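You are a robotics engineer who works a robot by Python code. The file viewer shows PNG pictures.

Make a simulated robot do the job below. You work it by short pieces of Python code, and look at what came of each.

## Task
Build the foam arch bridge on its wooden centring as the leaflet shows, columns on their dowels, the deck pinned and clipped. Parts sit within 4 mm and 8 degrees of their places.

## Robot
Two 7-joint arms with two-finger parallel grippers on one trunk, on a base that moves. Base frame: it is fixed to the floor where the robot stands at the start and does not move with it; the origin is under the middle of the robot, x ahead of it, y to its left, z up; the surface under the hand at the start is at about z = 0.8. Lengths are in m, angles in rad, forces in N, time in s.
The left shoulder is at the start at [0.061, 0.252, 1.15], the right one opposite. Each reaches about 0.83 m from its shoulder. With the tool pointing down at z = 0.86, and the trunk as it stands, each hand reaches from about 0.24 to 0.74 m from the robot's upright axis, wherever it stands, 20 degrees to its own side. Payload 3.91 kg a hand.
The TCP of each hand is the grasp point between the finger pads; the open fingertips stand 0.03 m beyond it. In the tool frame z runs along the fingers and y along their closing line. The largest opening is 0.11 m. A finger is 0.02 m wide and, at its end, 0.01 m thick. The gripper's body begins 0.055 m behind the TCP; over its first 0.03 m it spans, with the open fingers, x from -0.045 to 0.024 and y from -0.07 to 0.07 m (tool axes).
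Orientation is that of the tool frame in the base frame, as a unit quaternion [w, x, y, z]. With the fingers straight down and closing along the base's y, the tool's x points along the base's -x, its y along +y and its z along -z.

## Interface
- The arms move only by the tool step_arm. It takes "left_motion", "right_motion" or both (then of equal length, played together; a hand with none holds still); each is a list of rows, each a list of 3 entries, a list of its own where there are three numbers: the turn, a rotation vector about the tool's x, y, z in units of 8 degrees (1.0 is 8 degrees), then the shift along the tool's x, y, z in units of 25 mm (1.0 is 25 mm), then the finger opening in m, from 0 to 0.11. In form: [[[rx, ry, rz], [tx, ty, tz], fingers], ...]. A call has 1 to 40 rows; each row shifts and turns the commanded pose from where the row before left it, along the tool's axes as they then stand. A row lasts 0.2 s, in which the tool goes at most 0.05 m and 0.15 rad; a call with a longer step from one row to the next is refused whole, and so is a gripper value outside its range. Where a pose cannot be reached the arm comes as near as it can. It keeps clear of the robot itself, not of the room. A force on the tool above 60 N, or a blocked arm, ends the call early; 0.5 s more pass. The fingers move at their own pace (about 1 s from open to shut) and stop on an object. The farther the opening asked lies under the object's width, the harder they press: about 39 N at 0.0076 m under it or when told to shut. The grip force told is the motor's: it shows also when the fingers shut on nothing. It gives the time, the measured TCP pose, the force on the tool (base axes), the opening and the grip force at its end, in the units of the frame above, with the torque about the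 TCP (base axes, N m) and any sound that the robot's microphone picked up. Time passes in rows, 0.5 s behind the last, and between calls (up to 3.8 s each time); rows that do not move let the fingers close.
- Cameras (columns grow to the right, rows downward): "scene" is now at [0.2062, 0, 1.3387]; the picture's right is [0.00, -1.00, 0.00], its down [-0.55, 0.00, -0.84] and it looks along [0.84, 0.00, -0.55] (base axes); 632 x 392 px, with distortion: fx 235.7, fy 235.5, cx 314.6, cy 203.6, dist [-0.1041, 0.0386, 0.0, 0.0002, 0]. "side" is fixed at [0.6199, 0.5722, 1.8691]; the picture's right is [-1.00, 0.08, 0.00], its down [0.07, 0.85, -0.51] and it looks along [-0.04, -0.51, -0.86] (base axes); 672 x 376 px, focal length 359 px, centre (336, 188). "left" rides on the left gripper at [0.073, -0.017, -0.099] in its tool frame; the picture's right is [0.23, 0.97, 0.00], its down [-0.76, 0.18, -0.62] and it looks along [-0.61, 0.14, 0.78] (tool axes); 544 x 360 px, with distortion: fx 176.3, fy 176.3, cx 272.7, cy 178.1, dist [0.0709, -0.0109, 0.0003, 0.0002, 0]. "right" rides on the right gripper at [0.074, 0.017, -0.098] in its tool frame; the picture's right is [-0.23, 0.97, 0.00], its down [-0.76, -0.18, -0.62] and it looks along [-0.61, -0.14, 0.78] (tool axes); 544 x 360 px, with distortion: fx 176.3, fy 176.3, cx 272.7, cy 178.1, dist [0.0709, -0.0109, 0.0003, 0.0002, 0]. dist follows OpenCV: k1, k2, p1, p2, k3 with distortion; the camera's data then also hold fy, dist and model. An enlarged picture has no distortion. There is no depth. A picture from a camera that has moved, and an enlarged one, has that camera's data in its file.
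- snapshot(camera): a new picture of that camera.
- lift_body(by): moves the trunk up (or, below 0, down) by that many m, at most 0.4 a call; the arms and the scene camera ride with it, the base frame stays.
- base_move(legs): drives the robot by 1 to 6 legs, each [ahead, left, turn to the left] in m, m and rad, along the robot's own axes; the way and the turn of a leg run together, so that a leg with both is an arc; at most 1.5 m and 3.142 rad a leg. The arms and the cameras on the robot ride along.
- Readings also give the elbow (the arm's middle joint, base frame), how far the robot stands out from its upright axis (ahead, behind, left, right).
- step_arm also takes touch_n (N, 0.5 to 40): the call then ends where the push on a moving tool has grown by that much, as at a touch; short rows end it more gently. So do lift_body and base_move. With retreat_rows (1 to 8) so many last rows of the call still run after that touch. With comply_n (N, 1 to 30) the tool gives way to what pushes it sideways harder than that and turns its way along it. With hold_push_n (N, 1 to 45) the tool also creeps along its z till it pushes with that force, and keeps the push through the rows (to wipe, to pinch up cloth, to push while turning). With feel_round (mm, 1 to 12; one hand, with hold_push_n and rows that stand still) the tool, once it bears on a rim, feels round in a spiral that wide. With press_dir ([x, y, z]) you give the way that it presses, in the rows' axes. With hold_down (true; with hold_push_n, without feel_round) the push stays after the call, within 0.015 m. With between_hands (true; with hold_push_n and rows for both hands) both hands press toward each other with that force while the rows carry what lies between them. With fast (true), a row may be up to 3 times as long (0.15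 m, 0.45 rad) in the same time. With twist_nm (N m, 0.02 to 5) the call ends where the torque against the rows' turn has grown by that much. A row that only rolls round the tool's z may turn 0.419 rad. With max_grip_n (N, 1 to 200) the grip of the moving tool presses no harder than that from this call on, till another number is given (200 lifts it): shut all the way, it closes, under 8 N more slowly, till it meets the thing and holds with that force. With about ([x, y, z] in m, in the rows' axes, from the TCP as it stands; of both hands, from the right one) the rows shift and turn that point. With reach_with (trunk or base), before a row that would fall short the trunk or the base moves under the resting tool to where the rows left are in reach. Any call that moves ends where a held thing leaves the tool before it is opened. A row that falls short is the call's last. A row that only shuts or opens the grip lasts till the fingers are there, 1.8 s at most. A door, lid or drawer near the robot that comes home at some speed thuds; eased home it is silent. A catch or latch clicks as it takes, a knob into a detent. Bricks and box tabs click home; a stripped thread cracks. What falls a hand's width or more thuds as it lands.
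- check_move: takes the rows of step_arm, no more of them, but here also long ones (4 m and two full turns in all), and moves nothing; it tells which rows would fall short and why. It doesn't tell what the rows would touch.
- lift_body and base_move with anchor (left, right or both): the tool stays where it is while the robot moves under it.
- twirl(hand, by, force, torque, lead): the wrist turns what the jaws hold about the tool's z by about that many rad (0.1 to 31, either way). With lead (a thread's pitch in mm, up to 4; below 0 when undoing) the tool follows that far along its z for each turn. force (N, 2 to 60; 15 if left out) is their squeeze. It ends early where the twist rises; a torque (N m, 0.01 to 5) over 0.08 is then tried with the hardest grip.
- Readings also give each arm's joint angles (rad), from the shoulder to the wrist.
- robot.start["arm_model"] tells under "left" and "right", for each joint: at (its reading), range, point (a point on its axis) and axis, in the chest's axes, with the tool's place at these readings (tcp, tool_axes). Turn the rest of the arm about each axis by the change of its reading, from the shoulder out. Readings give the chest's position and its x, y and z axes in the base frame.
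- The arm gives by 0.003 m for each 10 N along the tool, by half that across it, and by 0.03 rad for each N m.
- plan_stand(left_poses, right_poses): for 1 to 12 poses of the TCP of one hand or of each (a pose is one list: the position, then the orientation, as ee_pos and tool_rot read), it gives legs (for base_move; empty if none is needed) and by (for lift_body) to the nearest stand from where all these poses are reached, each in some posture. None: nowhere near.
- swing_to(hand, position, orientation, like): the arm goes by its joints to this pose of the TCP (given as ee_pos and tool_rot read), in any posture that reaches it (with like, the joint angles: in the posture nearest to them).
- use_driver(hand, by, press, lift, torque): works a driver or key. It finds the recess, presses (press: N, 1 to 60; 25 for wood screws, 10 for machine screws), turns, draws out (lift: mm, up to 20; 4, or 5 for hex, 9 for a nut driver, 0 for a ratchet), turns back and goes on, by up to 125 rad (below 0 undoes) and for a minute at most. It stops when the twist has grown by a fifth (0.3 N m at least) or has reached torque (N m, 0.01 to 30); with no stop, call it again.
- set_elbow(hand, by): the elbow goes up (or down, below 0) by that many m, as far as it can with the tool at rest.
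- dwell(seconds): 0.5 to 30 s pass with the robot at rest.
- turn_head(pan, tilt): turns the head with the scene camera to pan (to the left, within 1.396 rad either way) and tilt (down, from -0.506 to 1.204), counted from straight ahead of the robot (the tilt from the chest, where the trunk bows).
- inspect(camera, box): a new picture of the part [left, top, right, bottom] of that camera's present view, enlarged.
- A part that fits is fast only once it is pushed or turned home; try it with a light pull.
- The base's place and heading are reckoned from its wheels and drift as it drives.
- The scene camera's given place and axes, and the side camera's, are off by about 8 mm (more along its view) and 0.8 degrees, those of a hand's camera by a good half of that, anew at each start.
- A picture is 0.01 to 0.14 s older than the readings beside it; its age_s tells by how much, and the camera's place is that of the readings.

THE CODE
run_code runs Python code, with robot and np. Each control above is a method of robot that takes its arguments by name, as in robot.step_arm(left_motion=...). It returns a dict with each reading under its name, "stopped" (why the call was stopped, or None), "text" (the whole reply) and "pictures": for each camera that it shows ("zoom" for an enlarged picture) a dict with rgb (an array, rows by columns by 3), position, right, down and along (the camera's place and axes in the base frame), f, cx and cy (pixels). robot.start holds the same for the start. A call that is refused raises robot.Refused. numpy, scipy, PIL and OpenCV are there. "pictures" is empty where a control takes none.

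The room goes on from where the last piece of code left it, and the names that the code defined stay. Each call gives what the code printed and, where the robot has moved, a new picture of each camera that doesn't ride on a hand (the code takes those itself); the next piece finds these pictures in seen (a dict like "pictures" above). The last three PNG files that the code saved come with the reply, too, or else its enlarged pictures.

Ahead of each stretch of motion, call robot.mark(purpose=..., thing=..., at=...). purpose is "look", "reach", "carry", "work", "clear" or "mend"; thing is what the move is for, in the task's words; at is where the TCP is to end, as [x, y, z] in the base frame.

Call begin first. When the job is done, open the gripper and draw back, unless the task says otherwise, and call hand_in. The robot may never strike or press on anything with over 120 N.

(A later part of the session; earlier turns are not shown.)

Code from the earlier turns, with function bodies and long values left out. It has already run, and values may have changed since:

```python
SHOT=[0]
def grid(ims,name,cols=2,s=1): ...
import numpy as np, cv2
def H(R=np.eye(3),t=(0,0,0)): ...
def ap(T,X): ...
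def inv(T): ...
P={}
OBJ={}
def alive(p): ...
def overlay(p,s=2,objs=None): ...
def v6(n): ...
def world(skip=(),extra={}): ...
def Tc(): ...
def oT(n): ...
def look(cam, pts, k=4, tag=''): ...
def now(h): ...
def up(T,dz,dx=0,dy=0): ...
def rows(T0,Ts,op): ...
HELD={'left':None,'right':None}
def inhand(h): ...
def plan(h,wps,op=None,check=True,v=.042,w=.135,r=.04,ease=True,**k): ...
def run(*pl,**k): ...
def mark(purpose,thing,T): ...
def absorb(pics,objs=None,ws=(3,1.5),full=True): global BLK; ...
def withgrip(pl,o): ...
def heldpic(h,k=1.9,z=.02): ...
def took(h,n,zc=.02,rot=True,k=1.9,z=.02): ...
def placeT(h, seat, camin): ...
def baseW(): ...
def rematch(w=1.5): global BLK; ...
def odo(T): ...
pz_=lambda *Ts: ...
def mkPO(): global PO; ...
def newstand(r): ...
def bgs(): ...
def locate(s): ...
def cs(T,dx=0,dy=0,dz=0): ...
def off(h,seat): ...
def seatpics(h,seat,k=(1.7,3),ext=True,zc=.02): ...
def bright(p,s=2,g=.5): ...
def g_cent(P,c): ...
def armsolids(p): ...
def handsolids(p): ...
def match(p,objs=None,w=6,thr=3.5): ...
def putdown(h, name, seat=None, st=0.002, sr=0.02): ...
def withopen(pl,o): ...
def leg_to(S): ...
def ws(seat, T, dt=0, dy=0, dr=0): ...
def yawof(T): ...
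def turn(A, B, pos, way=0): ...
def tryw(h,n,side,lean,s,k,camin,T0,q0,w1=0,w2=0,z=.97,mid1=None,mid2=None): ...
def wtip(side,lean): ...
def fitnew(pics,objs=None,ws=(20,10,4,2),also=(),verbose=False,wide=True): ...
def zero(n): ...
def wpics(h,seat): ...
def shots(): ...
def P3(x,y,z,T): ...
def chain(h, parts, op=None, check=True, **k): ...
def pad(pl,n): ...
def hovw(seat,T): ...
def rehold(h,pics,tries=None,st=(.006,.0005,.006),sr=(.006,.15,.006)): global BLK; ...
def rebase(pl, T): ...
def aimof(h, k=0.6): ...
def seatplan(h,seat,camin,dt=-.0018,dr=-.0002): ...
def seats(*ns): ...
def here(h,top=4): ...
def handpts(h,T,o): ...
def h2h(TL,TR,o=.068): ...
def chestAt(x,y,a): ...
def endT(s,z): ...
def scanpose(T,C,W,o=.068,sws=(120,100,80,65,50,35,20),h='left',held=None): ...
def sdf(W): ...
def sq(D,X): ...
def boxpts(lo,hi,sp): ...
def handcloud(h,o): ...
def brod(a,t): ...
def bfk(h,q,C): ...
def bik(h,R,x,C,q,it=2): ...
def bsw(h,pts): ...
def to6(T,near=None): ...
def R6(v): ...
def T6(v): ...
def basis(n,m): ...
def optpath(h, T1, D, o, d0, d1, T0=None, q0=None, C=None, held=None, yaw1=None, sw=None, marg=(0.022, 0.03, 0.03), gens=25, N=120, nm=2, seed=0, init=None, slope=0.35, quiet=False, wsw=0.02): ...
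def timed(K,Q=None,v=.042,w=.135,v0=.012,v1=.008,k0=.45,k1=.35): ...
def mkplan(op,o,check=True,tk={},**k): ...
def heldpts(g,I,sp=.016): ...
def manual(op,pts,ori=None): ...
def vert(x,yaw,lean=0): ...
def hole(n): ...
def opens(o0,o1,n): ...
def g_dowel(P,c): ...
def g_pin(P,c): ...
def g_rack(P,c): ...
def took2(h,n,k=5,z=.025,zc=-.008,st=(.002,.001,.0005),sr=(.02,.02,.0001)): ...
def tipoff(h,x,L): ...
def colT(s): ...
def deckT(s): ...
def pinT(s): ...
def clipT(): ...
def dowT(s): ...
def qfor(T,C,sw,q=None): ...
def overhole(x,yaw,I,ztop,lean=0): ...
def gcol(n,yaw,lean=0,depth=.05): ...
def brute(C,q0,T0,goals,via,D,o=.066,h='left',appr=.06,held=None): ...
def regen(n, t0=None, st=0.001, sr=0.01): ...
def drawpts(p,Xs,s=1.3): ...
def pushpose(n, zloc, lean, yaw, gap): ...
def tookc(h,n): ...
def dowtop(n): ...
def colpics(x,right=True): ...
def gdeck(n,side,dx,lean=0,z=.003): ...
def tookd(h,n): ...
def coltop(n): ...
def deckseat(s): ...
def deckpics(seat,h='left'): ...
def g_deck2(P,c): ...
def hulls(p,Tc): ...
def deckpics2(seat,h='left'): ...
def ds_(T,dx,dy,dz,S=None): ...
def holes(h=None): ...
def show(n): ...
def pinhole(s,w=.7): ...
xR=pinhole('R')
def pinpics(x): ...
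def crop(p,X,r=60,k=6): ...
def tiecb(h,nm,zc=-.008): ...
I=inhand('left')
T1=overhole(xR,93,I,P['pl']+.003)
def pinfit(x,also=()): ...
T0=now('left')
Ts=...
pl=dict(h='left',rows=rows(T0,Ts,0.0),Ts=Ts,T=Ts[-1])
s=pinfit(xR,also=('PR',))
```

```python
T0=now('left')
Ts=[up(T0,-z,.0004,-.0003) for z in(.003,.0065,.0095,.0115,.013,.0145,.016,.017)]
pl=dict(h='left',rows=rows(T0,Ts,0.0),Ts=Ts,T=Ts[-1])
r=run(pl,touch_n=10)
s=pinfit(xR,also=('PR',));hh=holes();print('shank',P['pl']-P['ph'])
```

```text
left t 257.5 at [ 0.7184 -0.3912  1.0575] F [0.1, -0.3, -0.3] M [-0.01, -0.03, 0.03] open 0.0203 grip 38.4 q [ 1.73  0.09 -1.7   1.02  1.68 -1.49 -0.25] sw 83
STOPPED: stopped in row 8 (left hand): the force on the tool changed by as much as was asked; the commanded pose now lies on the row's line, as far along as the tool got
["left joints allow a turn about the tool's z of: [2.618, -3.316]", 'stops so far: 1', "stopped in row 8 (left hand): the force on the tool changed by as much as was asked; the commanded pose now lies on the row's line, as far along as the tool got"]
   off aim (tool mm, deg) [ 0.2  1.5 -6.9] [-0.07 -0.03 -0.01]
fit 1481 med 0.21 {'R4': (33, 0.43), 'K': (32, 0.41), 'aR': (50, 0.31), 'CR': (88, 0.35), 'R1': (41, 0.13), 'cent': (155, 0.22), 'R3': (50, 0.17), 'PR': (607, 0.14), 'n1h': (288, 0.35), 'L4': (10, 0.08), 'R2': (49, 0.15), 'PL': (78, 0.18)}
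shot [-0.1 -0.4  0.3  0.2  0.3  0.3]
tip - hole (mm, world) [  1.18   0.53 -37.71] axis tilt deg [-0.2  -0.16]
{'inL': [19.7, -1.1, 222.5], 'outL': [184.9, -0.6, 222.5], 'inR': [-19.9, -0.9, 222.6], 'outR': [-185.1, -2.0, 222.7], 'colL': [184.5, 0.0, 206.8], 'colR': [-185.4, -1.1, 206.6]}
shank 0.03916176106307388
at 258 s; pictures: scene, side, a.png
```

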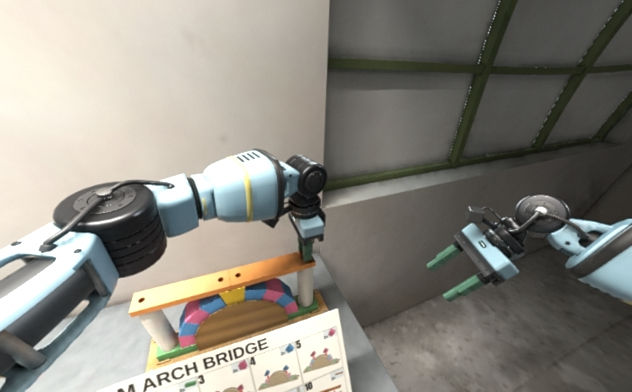

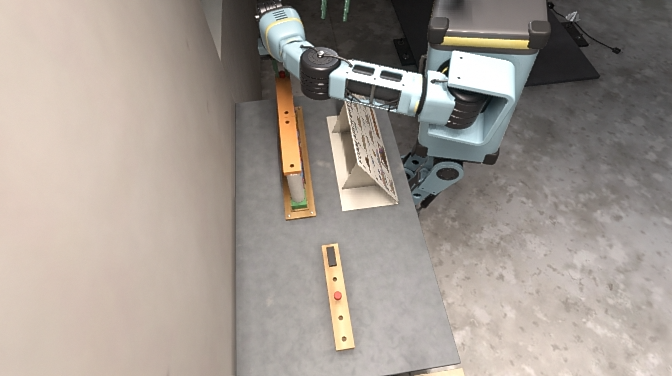

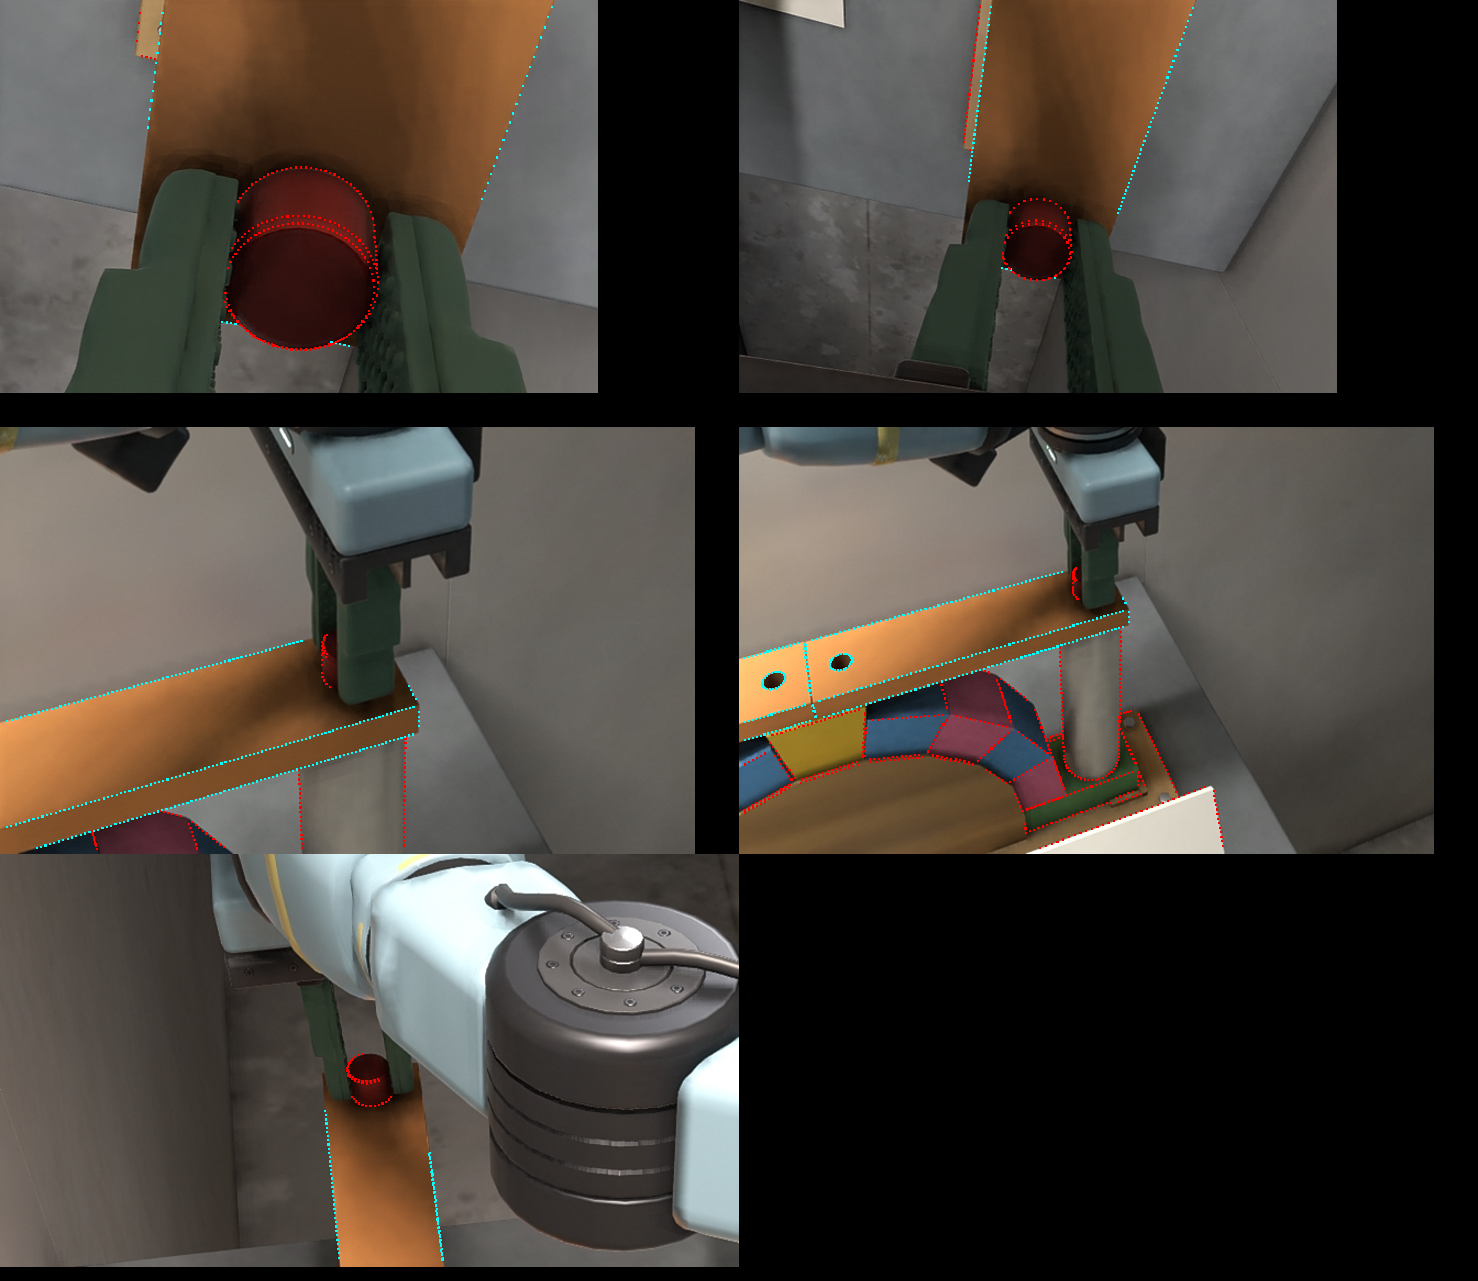

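```python
for n in('CR','aR','R1','R2','R3'): regen(n,st=.0008,sr=.005)
s+=look('scene',['aR','R2'],[6,6])
b=fitnew(s,[m for m in alive(s[0]) if m!='leaf'],ws=(4,2,1.5),also=('PR','CR','aR','R1','R2','R3'))
seats('PR','CR','aR','R1','R2','R3');hh=holes()
grid([overlay(p,1.1) for p in s[2:]],'a.png')
```

```text
fit 3295 med 0.18 {'R4': (146, 0.29), 'K': (105, 0.46), 'aR': (216, 0.17), 'CR': (271, 0.09), 'R1': (197, 0.1), 'cent': (524, 0.2), 'R3': (192, 0.18), 'PR': (982, 0.19), 'n1h': (291, 0.36), 'L4': (23, 0.22), 'R2': (185, 0.11), 'PL': (163, 0.1)}
PR [-0.4  0.6  0.7] [ 0.1 -0.1  0.2] | CR [-0.5 -1.6  0.8] [ 0.   0.2 -0. ] | aR [0.1 0.6 0.8] [0.1 0.1 0.1] | R1 [-0.5 -0.3  0.8] [ 0.1 -0.4 -0.1] | R2 [1.5 0.4 0.1] [-0.2 -0.2 -0.3] | R3 [ 0.4 -0.6  0.5] [-0.1 -0.2 -0.6] | 
{'inL': [19.7, -1.1, 222.5], 'outL': [184.9, -0.6, 222.5], 'inR': [-19.8, -0.8, 222.5], 'outR': [-184.9, -2.0, 222.7], 'colL': [184.5, 0.0, 206.8], 'colR': [-184.9, -1.7, 206.9]}
at 258 s; pictures: a.png
```

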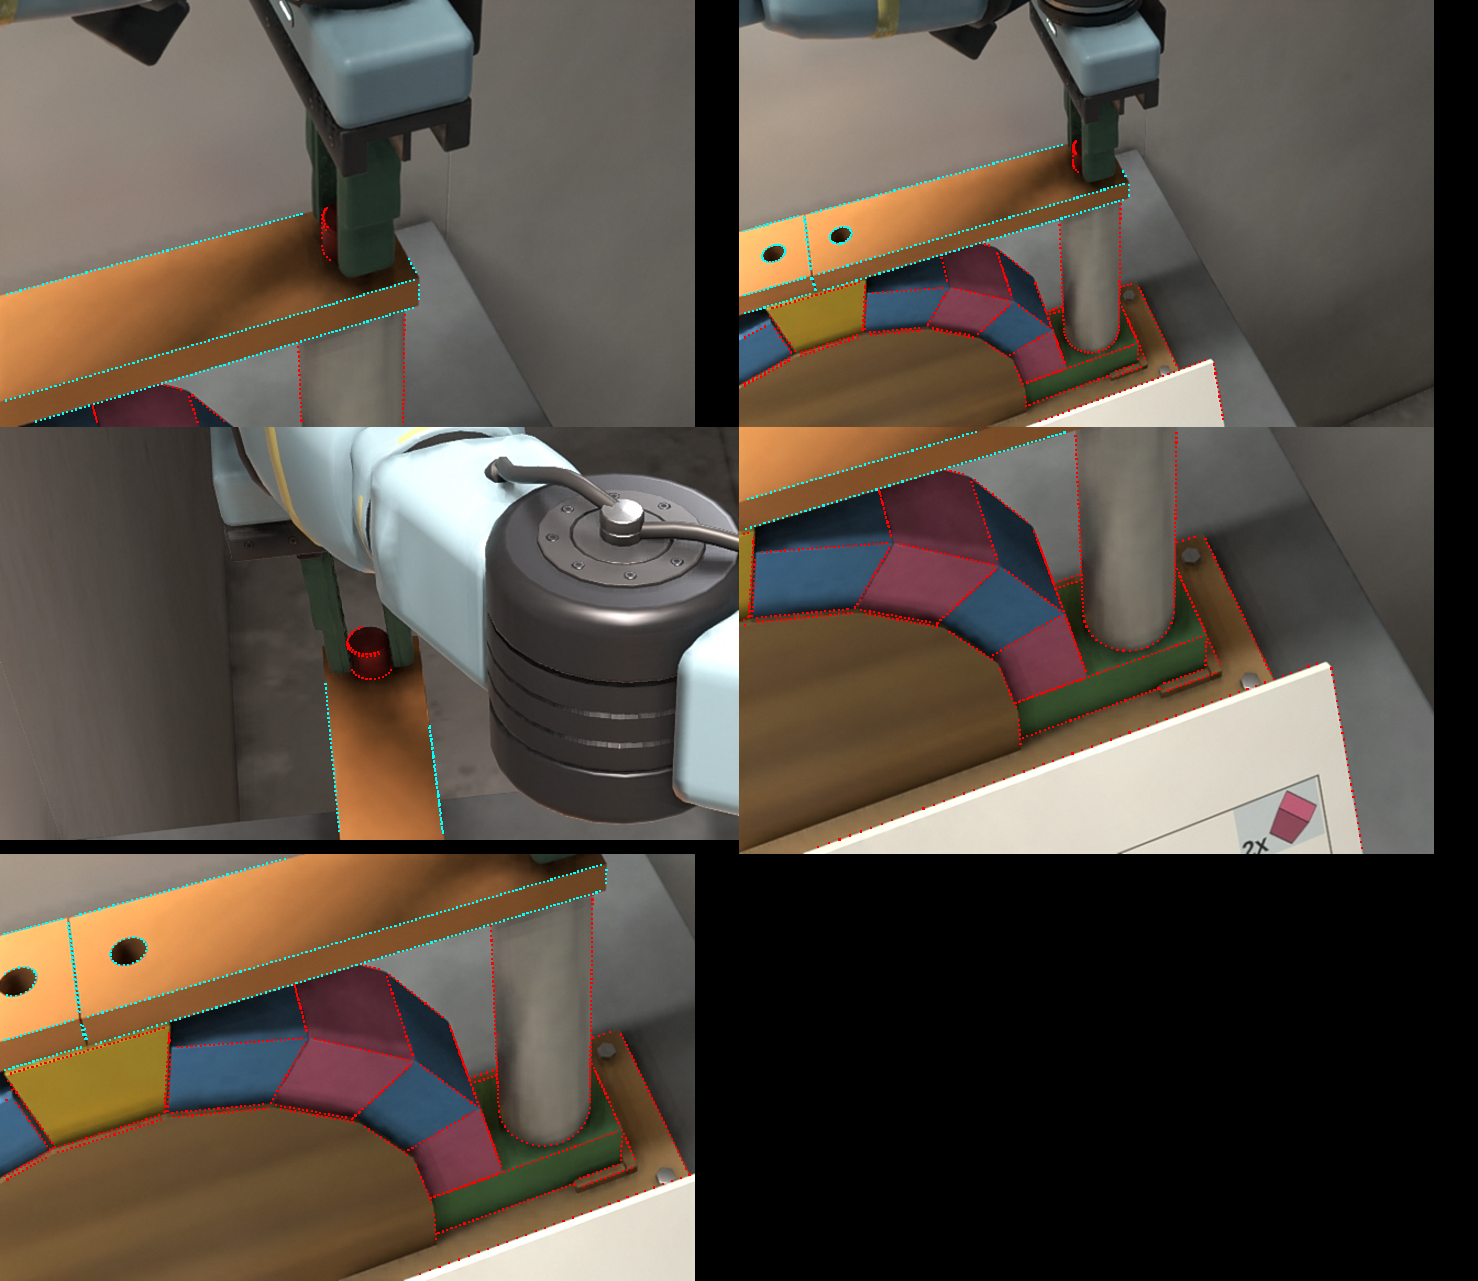

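```python
T0=now('left')
Ts=[up(T0,-.0012),up(T0,-.0022)]
pl=dict(h='left',rows=rows(T0,Ts,0.0)+[[[0,0,0],[0,0,0],0.0]],Ts=Ts,T=Ts[-1])
r=run(pl)
s=pinfit(xR,also=('PR','CR'));hh=holes()
```

```text
left t 259.0 at [ 0.717  -0.391   1.0555] F [-0.6, 0.3, 2.4] M [0.01, 0.05, -0.02] open 0.0203 grip 39.6 q [ 1.73  0.09 -1.7   1.02  1.68 -1.49 -0.25] sw 83
["left joints allow a turn about the tool's z of: [2.618, -3.316]", 'stops so far: 1']
   off aim (tool mm, deg) [ 0.2 -1.  -0.5] [ 0.01  0.02 -0.02]
fit 1509 med 0.17 {'R4': (33, 0.35), 'K': (32, 0.41), 'aR': (51, 0.16), 'CR': (95, 0.07), 'R1': (41, 0.07), 'cent': (163, 0.17), 'R3': (50, 0.16), 'PR': (615, 0.14), 'n1h': (291, 0.4), 'L4': (10, 0.11), 'R2': (49, 0.12), 'PL': (79, 0.13)}
shot [-0.4  0.1 -0.7  0.6 -0.1  0.3]
tip - hole (mm, world) [  0.23   0.42 -38.72] axis tilt deg [-0.16 -0.16]
{'inL': [19.7, -1.1, 222.5], 'outL': [184.9, -0.6, 222.5], 'inR': [-20.2, -0.7, 222.7], 'outR': [-185.3, -1.4, 222.6], 'colL': [184.5, 0.0, 206.8], 'colR': [-185.4, -1.4, 206.9]}
at 259 s; pictures: scene, side, a.png
```

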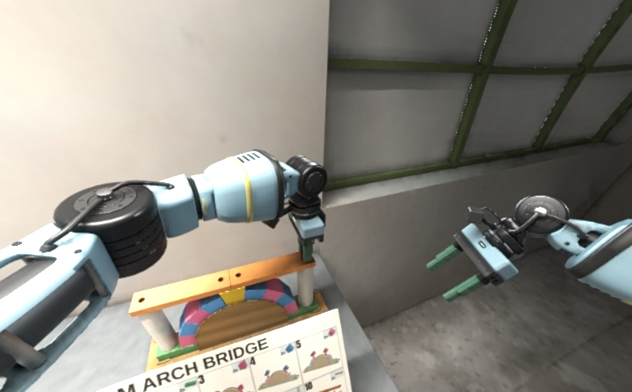

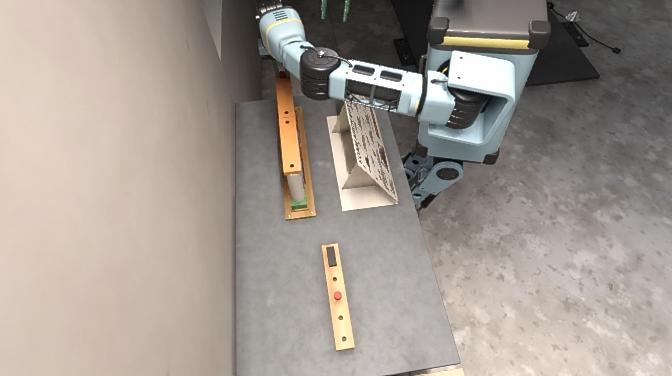

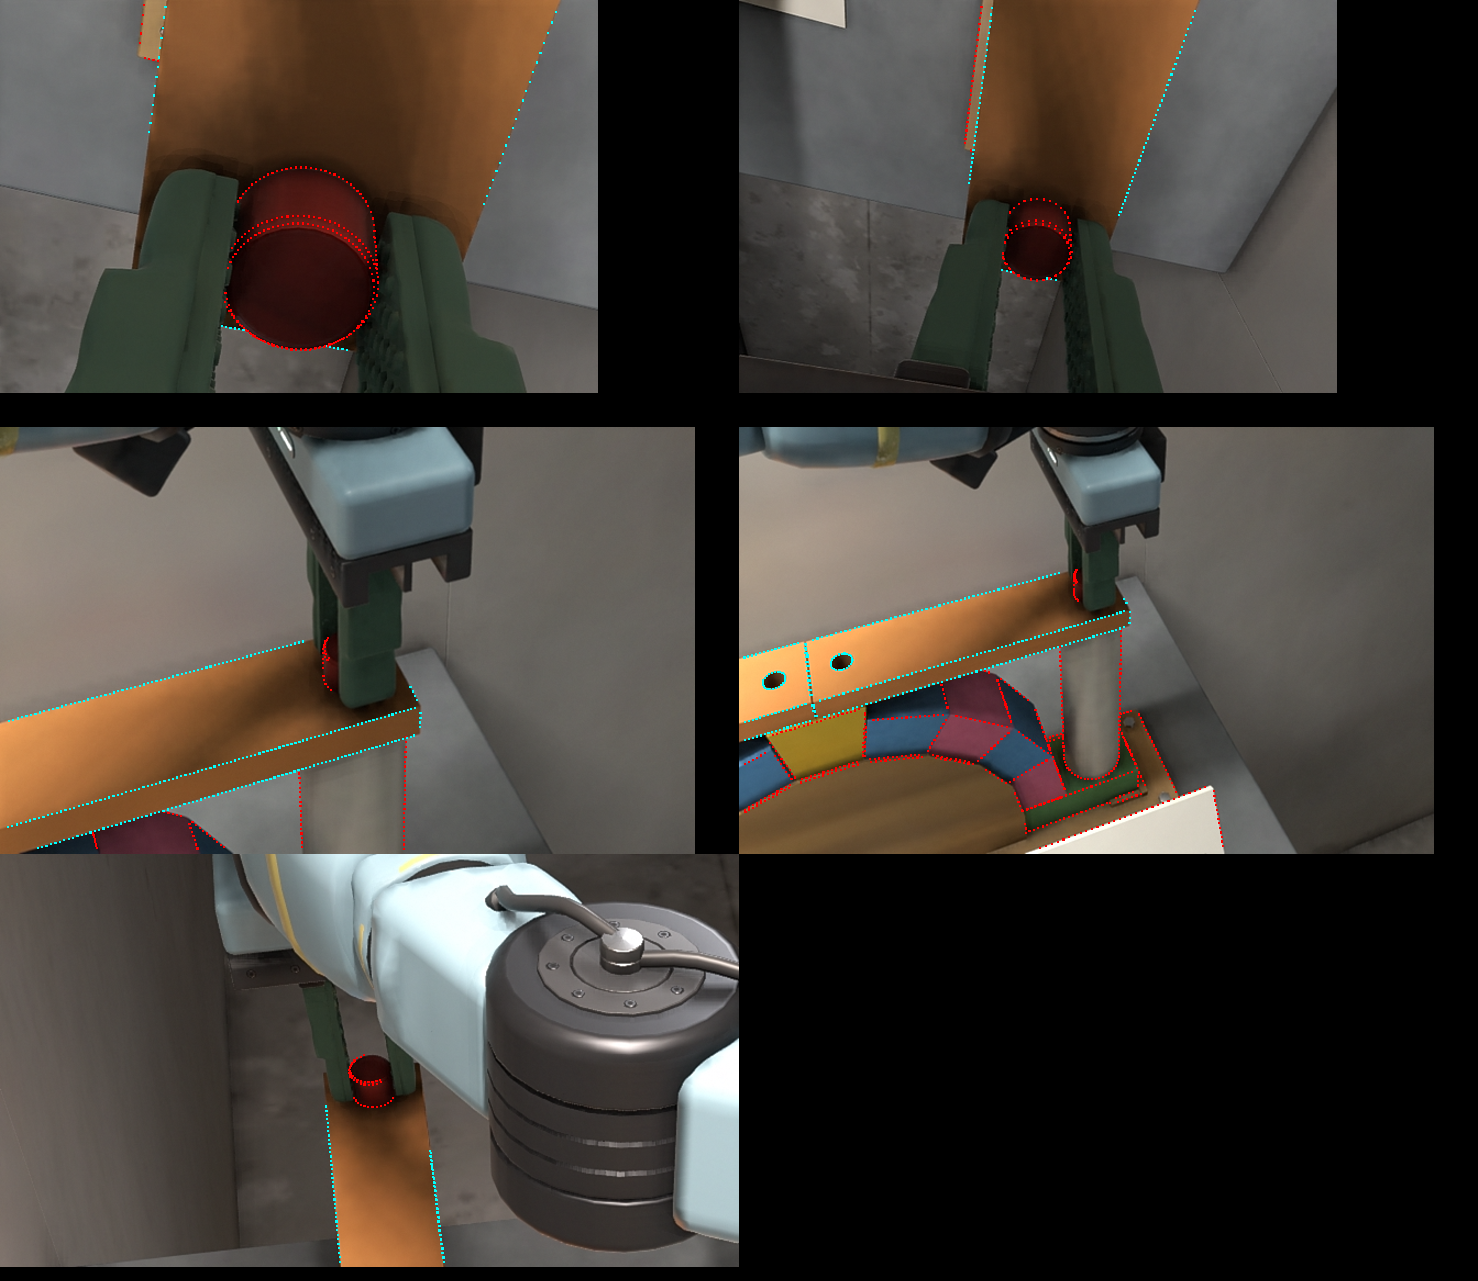

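```python
absorb(s)
putdown('left','NR',st=.001,sr=.01)
mark('clear','red pin',now('left'))
r=run(dict(h='left',rows=[[[0,0,0],[0,0,0],.040]]))
s=pinpics(xR);b=fitnew(s,[m for m in alive(s[0]) if m!='leaf'],ws=(4,2,1.5),also=('NR',))
print(np.round((inv(Tc())@oT('NR'))[:3,3]*1000,1),np.round(np.degrees(oT('NR')[:2,2]),2))
D=sdf(world())
Tg=vert(oT('n2')[:3,3]-[0,0,.014],93);Tpre=up(Tg,.026)
op=optpath('left',Tpre,D,.04,[0,0,.028],[0,0,.022],marg=(.04,.05,.05),slope=.35,nm=3,gens=30)
pl=mkplan(op,.04,held=None,tk=dict(v1=.007,k1=.3))
print(np.round([T[:3,3] for T in pl['Ts']],3))
grid([overlay(p,1.1) for p in s],'a.png')
```

```text
n 209984 par 1446 med 0.172 <1px 0.966
n 209969 par 1446 med 0.169 <1px 0.964
left t 259.7 at [ 0.7173 -0.3914  1.0561] F [0.3, 0.4, 0.1] M [0.02, 0.01, 0.01] open 0.0406 grip 0.2 q [ 1.73  0.09 -1.7   1.03  1.68 -1.49 -0.25] sw 83
["left joints allow a turn about the tool's z of: [2.618, -3.316]", 'stops so far: 1']
fit 1568 med 0.17 {'R4': (33, 0.35), 'NR': (350, 0.35), 'K': (32, 0.38), 'aR': (50, 0.13), 'CR': (98, 0.08), 'R1': (41, 0.07), 'cent': (158, 0.21), 'R3': (50, 0.18), 'PR': (618, 0.13), 'L4': (10, 0.11), 'R2': (49, 0.08), 'PL': (79, 0.16)}
[-185.5   -1.   238.3] [-0.22 -1.43]
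cost 23.4 {'pen': 0.0, 'rows': 20.48, 'len': 0.81, 'turn': 0.01, 'sw': 68.96, 'mg': 0.41, 'arm': 106.03, 'armend': 134.35, 'body': 67.91} q [ 1.7   1.86 -2.1   1.68  1.5  -1.07 -1.33]
left 24 rows; ik err 0.0000, limit margin 0.41 (J6 row 10), max dq 0.17, swivel [82, 83, 86, 89, 83, 74] 68 q [ 1.7   1.86 -2.1   1.68  1.5  -1.07 -1.33]
    tip/PR 8@0, tip/NR 9@0, tip/n2 15@23, tip/CR 24@0, tip/PL 40@11, tip/rack 46@23
    every row is in reach
[[ 0.717 -0.391  1.07 ]
 [ 0.716 -0.382  1.088]
 [ 0.712 -0.347  1.094]
 [ 0.707 -0.306  1.098]
 [ 0.701 -0.264  1.101]
 [ 0.696 -0.223  1.104]
 [ 0.691 -0.182  1.106]
 [ 0.685 -0.141  1.108]
 [ 0.68  -0.1    1.11 ]
 [ 0.674 -0.058  1.109]
 [ 0.667 -0.018  1.103]
 [ 0.66   0.022  1.092]
 [ 0.653  0.06   1.076]
 [ 0.645  0.096  1.057]
 [ 0.638  0.131  1.037]
 [ 0.63   0.167  1.017]
 [ 0.622  0.203  0.996]
 [ 0.615  0.238  0.976]
 [ 0.608  0.267  0.958]
 [ 0.603  0.289  0.945]
 [ 0.6    0.305  0.933]
 [ 0.598  0.312  0.922]
 [ 0.598  0.312  0.911]
 [ 0.598  0.312  0.903]]
at 260 s; pictures: scene, side, a.png
```

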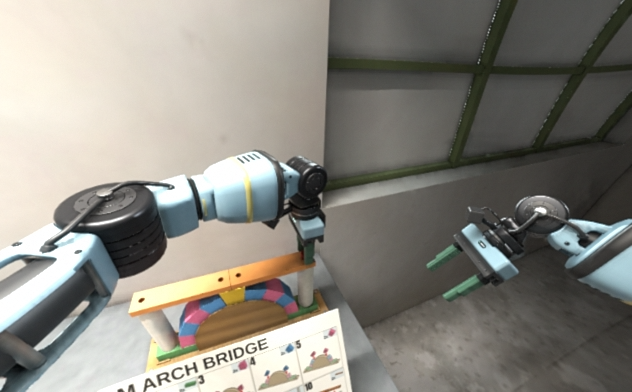

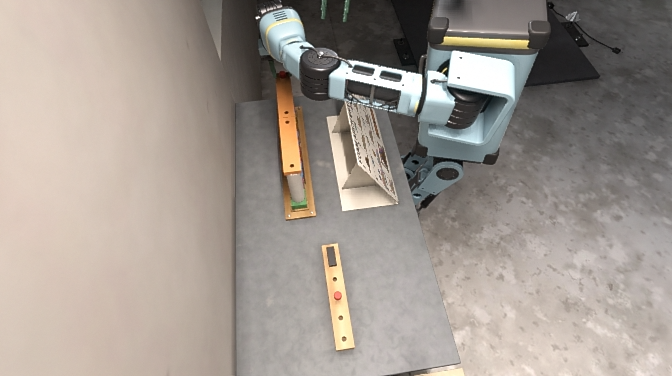

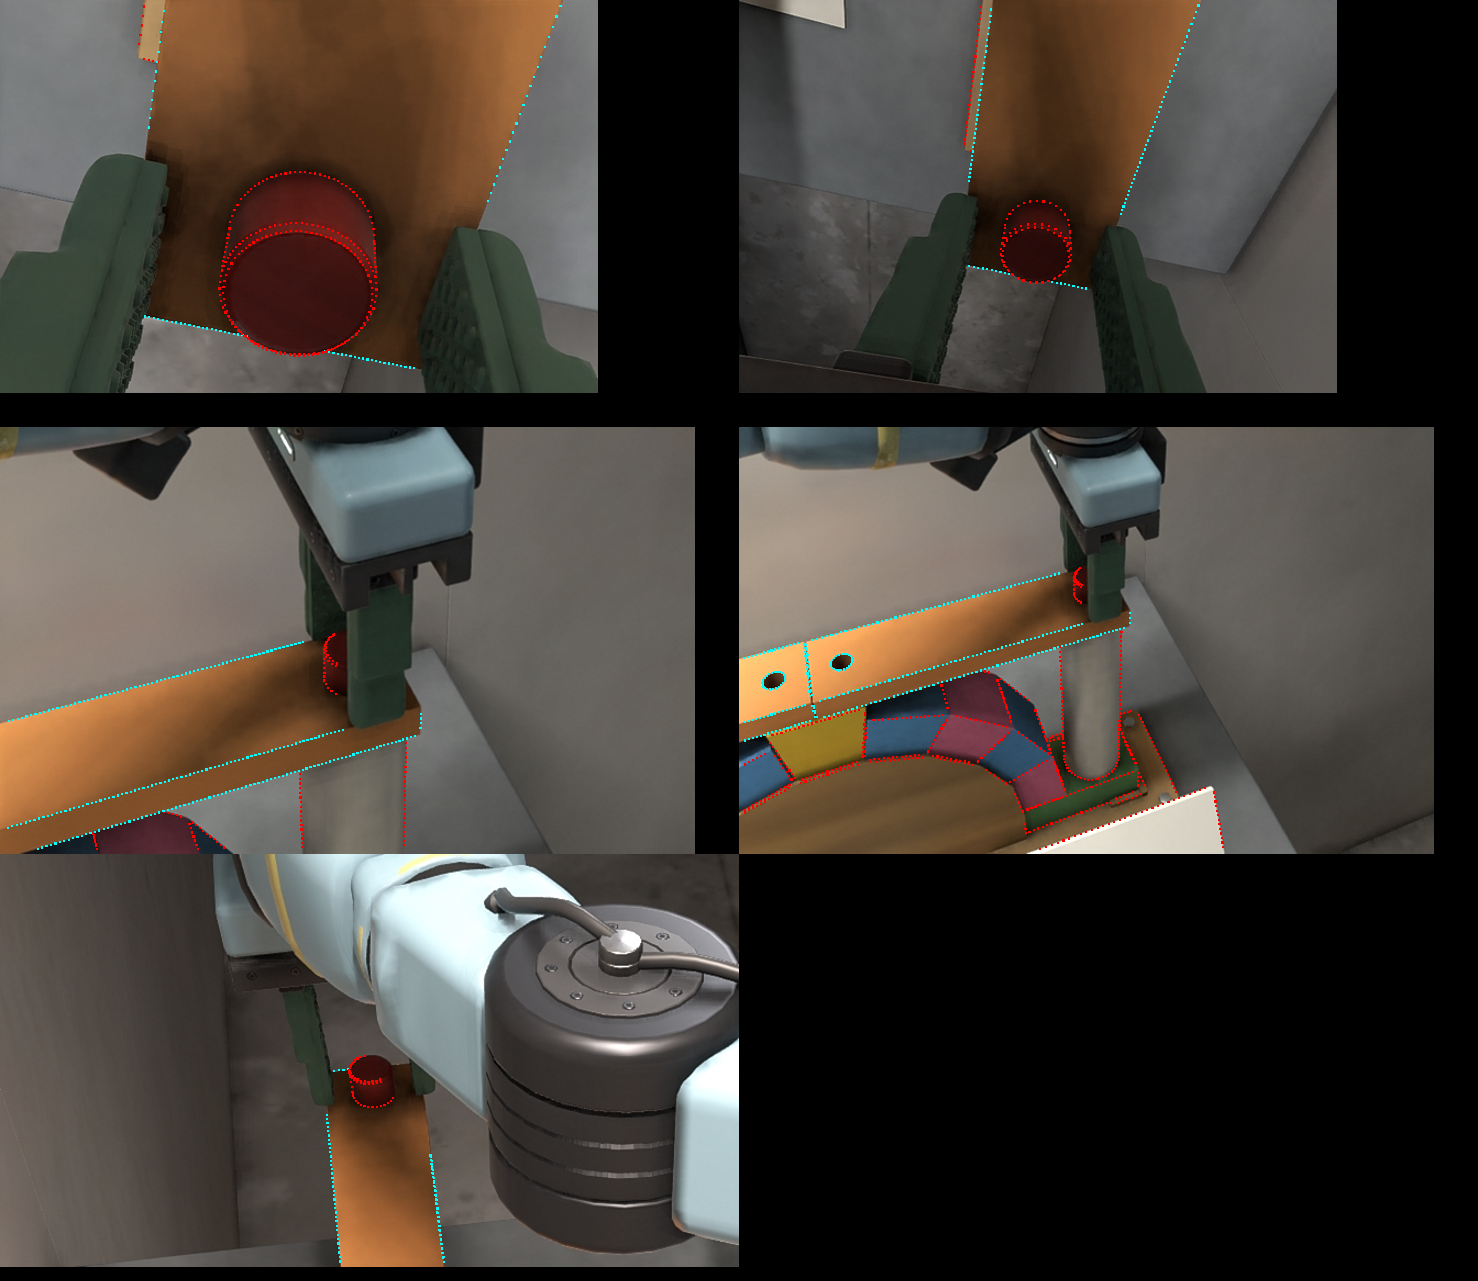

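```python
absorb(s)
op=optpath('left',Tg,D,.04,[0,0,.028],[0,0,.042],marg=(.04,.05,.05),slope=.35,nm=3,gens=30)
pl=mkplan(op,.04,held=None,tk=dict(v1=.005,k1=.28))
print(np.round([T[:3,3] for T in pl['Ts']][-9:],3))
```

```text
n 211593 par 1464 med 0.172 <1px 0.965
n 211583 par 1464 med 0.169 <1px 0.964
cost 23.9 {'pen': 0.0, 'rows': 21.09, 'len': 0.84, 'turn': 0.01, 'sw': 63.94, 'mg': 0.39, 'arm': 106.01, 'armend': 108.35, 'body': 67.9} q [ 1.69  1.8  -2.18  1.64  1.52 -0.97 -1.33]
left 26 rows; ik err 0.0000, limit margin 0.39 (J3 row 25), max dq 0.17, swivel [82, 83, 86, 89, 83, 73, 65] 63 q [ 1.69  1.8  -2.18  1.64  1.52 -0.97 -1.33]
    tip/PR 8@0, tip/NR 9@0, tip/n2 9@23, tip/rack 20@25, tip/CR 23@0, tip/PL 39@11
    every row is in reach
[[0.614 0.235 0.977]
 [0.607 0.267 0.958]
 [0.603 0.291 0.942]
 [0.599 0.307 0.928]
 [0.598 0.312 0.913]
 [0.598 0.312 0.9  ]
 [0.598 0.312 0.89 ]
 [0.598 0.312 0.883]
 [0.598 0.312 0.877]]
at 260 s; pictures: scene, side
```

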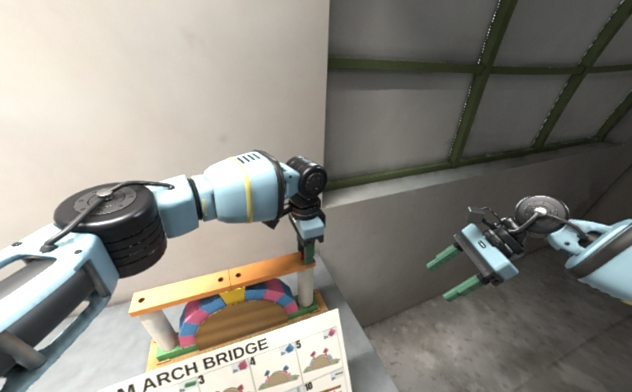

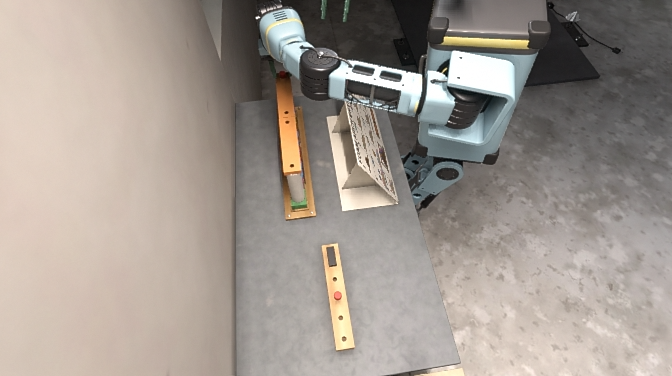

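```python
mark('reach','second red pin',Tg)
r=run(pl)
s=look('left',[oT('n2')[:3,3]-[0,0,.008],oT('n2')[:3,3]+[0,.05,-.03]],[4,2.2])+look('side',['n2'],5)
b=fitnew(s,None,ws=(8,4,1.5))
d=inv(now('left'))@oT('n2');print('pin top in tool',np.round(d[:3,3]*1000,1),np.round(d[:3,2],4))
s2=look('scene',[ap(Tc(),[x,0,.2]) for x in(.15,0,-.15)],[4.5,5,5])+look('side',[ap(Tc(),[x,0,.2]) for x in(.14,-.12)],[6,6])
b=fitnew(s2,None,ws=(4,2,1.5))
grid([overlay(p,1.1) for p in s+s2[2:]],'a.png')
```

```text
left t 266.0 at [0.5999 0.3126 0.8761] F [-0.5, -0.2, -0.9] M [0.04, -0.02, 0.02] open 0.0406 grip 0.1 q [ 1.67  1.8  -2.16  1.64  1.54 -0.96 -1.33] sw 63
["left joints allow a turn about the tool's z of: [1.571, -4.189]", 'stops so far: 1']
   off aim (tool mm, deg) [0.2 1.6 1.2] [-0.2  -0.27  0.04]
fit 417 med 0.13 {'rack': (240, 0.09), 'n2': (177, 0.28)}
pin top in tool [-0.3 -1.7 14.8] [-0.0041  0.003  -1.    ]
fit 4082 med 0.19 {'leaf': (33, 1.37), 'CL': (116, 0.12), 'R4': (122, 0.33), 'PL': (927, 0.1), 'aL': (28, 0.25), 'K': (135, 0.27), 'aR': (54, 0.25), 'R3': (138, 0.39), 'R1': (101, 0.21), 'CR': (80, 0.11), 'L1': (56, 0.21), 'NR': (159, 0.32), 'cent': (848, 0.3), 'L4': (129, 0.15), 'PR': (752, 0.14), 'L2': (143, 0.31), 'R2': (111, 0.29), 'L3': (150, 0.2)}
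at 266 s; pictures: scene, side, a.png
```

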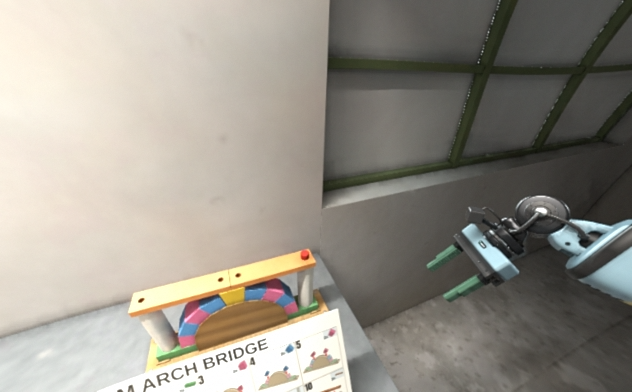

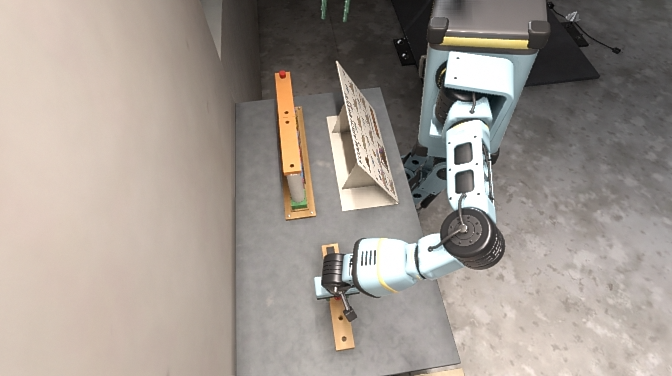

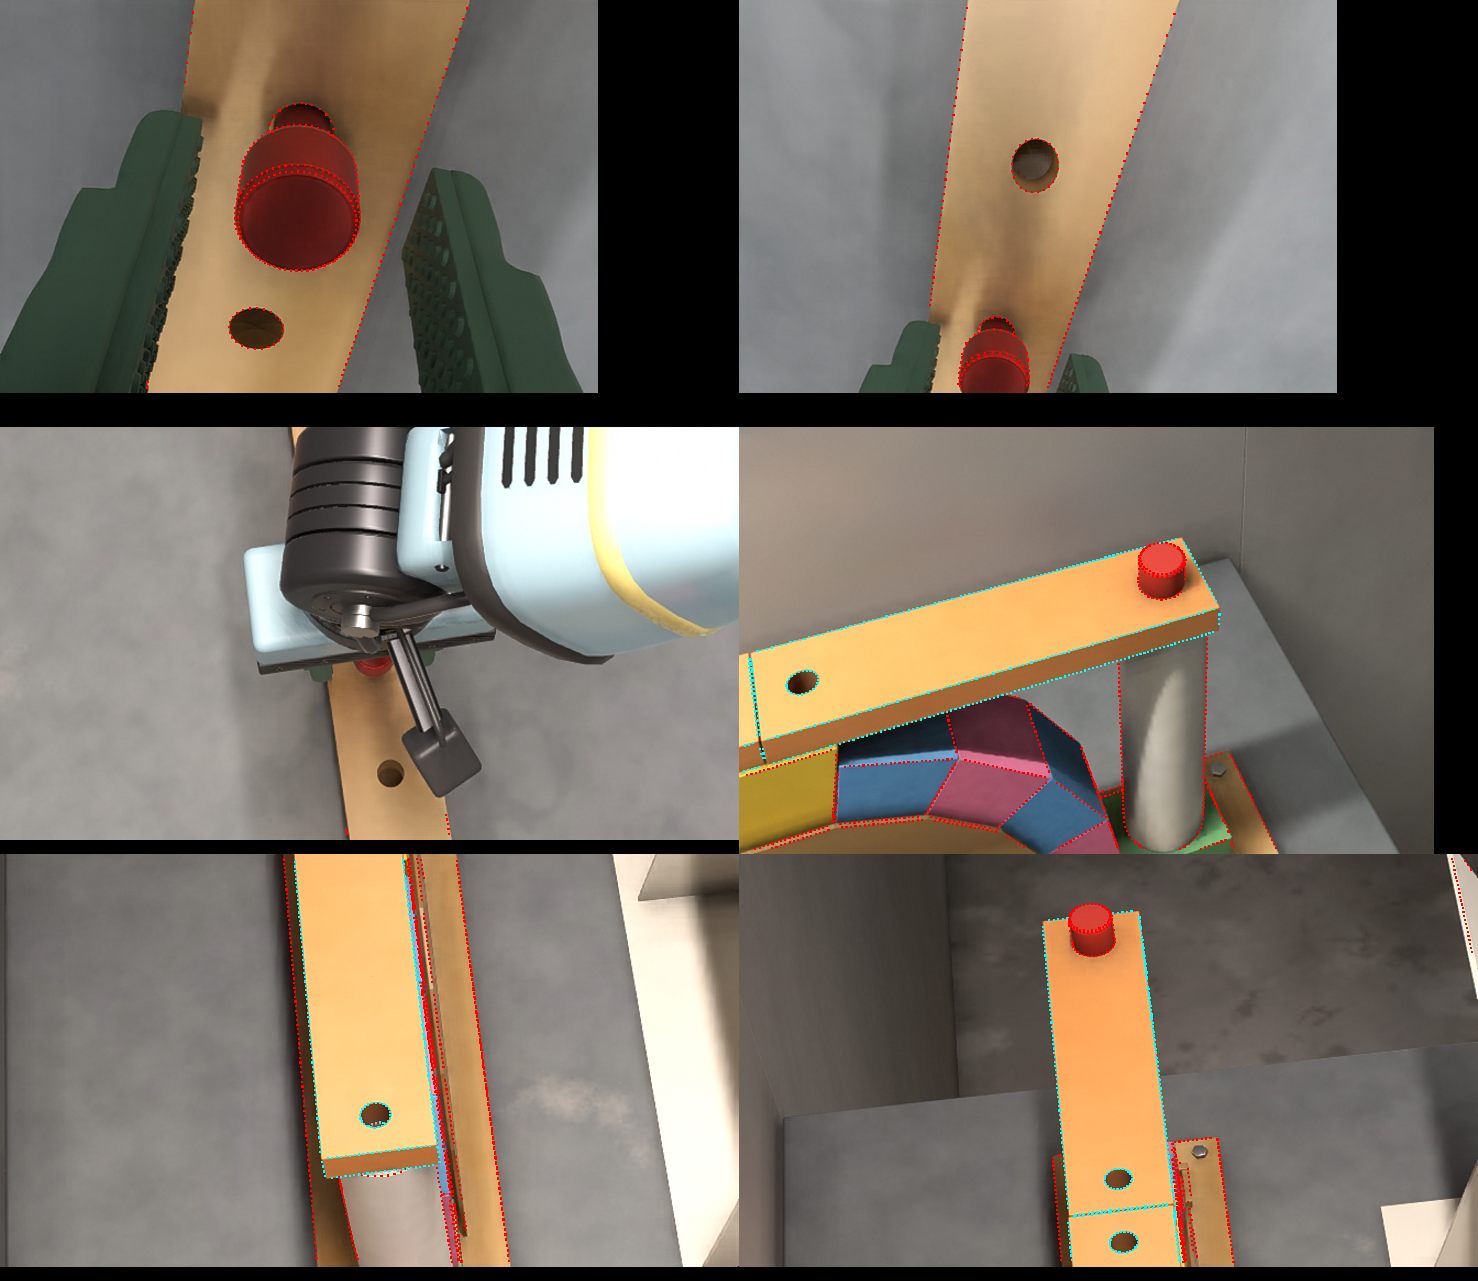

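```python
absorb(s+s2);hh=holes()
T0=now('left');T1=T0@H(t=[-.0003,-.0017,-.0011])
pl=dict(h='left',rows=rows(T0,[T1],.033),Ts=[T1],T=T1)
mark('reach','second red pin',T1)
r=run(withgrip(pl,0.0))
s,nm=took2('left','n2',k=5,z=.025,zc=-.008)
I=inhand('left');I0=I.copy();I0[:3,:3]=np.diag([1,-1,-1.])
xL=pinhole('L')
Th=overhole(xL,93,I0,P['pl']+.012)
D=sdf(world(skip=('n2',)))
hp=heldpts(g_pin,I,sp=.008)
op=optpath('left',Th,D,.022,[0,0,.05],[0,0,.018],held=hp,marg=(.04,.055,.05),slope=.3,gens=30,nm=2)
pl=mkplan(op,0.0,tk=dict(v=.042,v0=.007,k0=.35,v1=.006,k1=.3))
print(np.round([T[:3,3] for T in pl['Ts']],3))
```

```text
n 216112 par 1476 med 0.172 <1px 0.965
n 216082 par 1476 med 0.169 <1px 0.964
{'inL': [19.7, -1.1, 222.5], 'outL': [184.9, -0.6, 222.5], 'inR': [-20.1, -0.8, 222.6], 'outR': [-185.3, -1.4, 222.6], 'colL': [184.5, 0.0, 206.7], 'colR': [-185.4, -1.5, 206.9]}
left t 267.0 at [0.5967 0.3122 0.876 ] F [-0.4, 0.5, -1.0] M [0.02, 0.02, 0.0] open 0.0205 grip 38.6 q [ 1.66  1.81 -2.16  1.65  1.53 -0.96 -1.33] sw 63
["left joints allow a turn about the tool's z of: [1.571, -4.189]", 'stops so far: 1']
   off aim (tool mm, deg) [-0.1 -1.5  1.3] [ 0.05 -0.03 -0.04]
fit 277 med 0.08 {'clip': (7, 0.68), 'rack': (270, 0.08)}
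n 316 par 6 med 0.952 <1px 0.513
n 317 par 6 med 0.513 <1px 0.722
n 310 par 6 med 0.392 <1px 0.826
moved by grip [-0.7 -0.3 -0.3  8.1 -0.5  0. ] origin in tool [ 0.41  0.14 15.18] axis [-0.0127  0.0014 -0.9999] shot [-0.6  0.7 -0.3 -0.1  0.2  1.4]
{'inL': [19.7, -1.1, 222.5], 'outL': [184.9, -0.6, 222.5], 'inR': [-20.1, -0.8, 222.6], 'outR': [-185.3, -1.4, 222.6], 'colL': [184.5, 0.0, 206.7], 'colR': [-185.4, -1.5, 206.9]}
cost 13.6 {'pen': 0.0, 'rows': 11.88, 'len': 0.48, 'turn': 0.01, 'sw': 89.64, 'mg': 0.35, 'arm': 140.3, 'armend': 156.5, 'body': 102.18} q [ 1.85  1.19 -1.65  1.94  1.65 -1.61 -0.43]
left 18 rows; ik err 0.0000, limit margin 0.35 (J6 row 14), max dq 0.10, swivel [64, 73, 83, 89, 91, 90] 89 q [ 1.85  1.19 -1.65  1.94  1.65 -1.61 -0.43]
    held/rack -7@0, held/table 10@0, held/PL 13@17, tip/rack 23@0, held/CL 29@17, tip/table 48@0
    every row is in reach
[[ 0.597  0.312  0.885]
 [ 0.597  0.312  0.896]
 [ 0.597  0.312  0.913]
 [ 0.598  0.308  0.936]
 [ 0.606  0.285  0.958]
 [ 0.616  0.253  0.981]
 [ 0.626  0.219  1.003]
 [ 0.637  0.186  1.024]
 [ 0.647  0.152  1.046]
 [ 0.657  0.118  1.067]
 [ 0.668  0.083  1.086]
 [ 0.677  0.049  1.102]
 [ 0.685  0.023  1.113]
 [ 0.69   0.003  1.12 ]
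 [ 0.694 -0.013  1.125]
 [ 0.697 -0.022  1.122]
 [ 0.697 -0.022  1.113]
 [ 0.697 -0.022  1.107]]
at 267 s; pictures: scene, side, a.png
```

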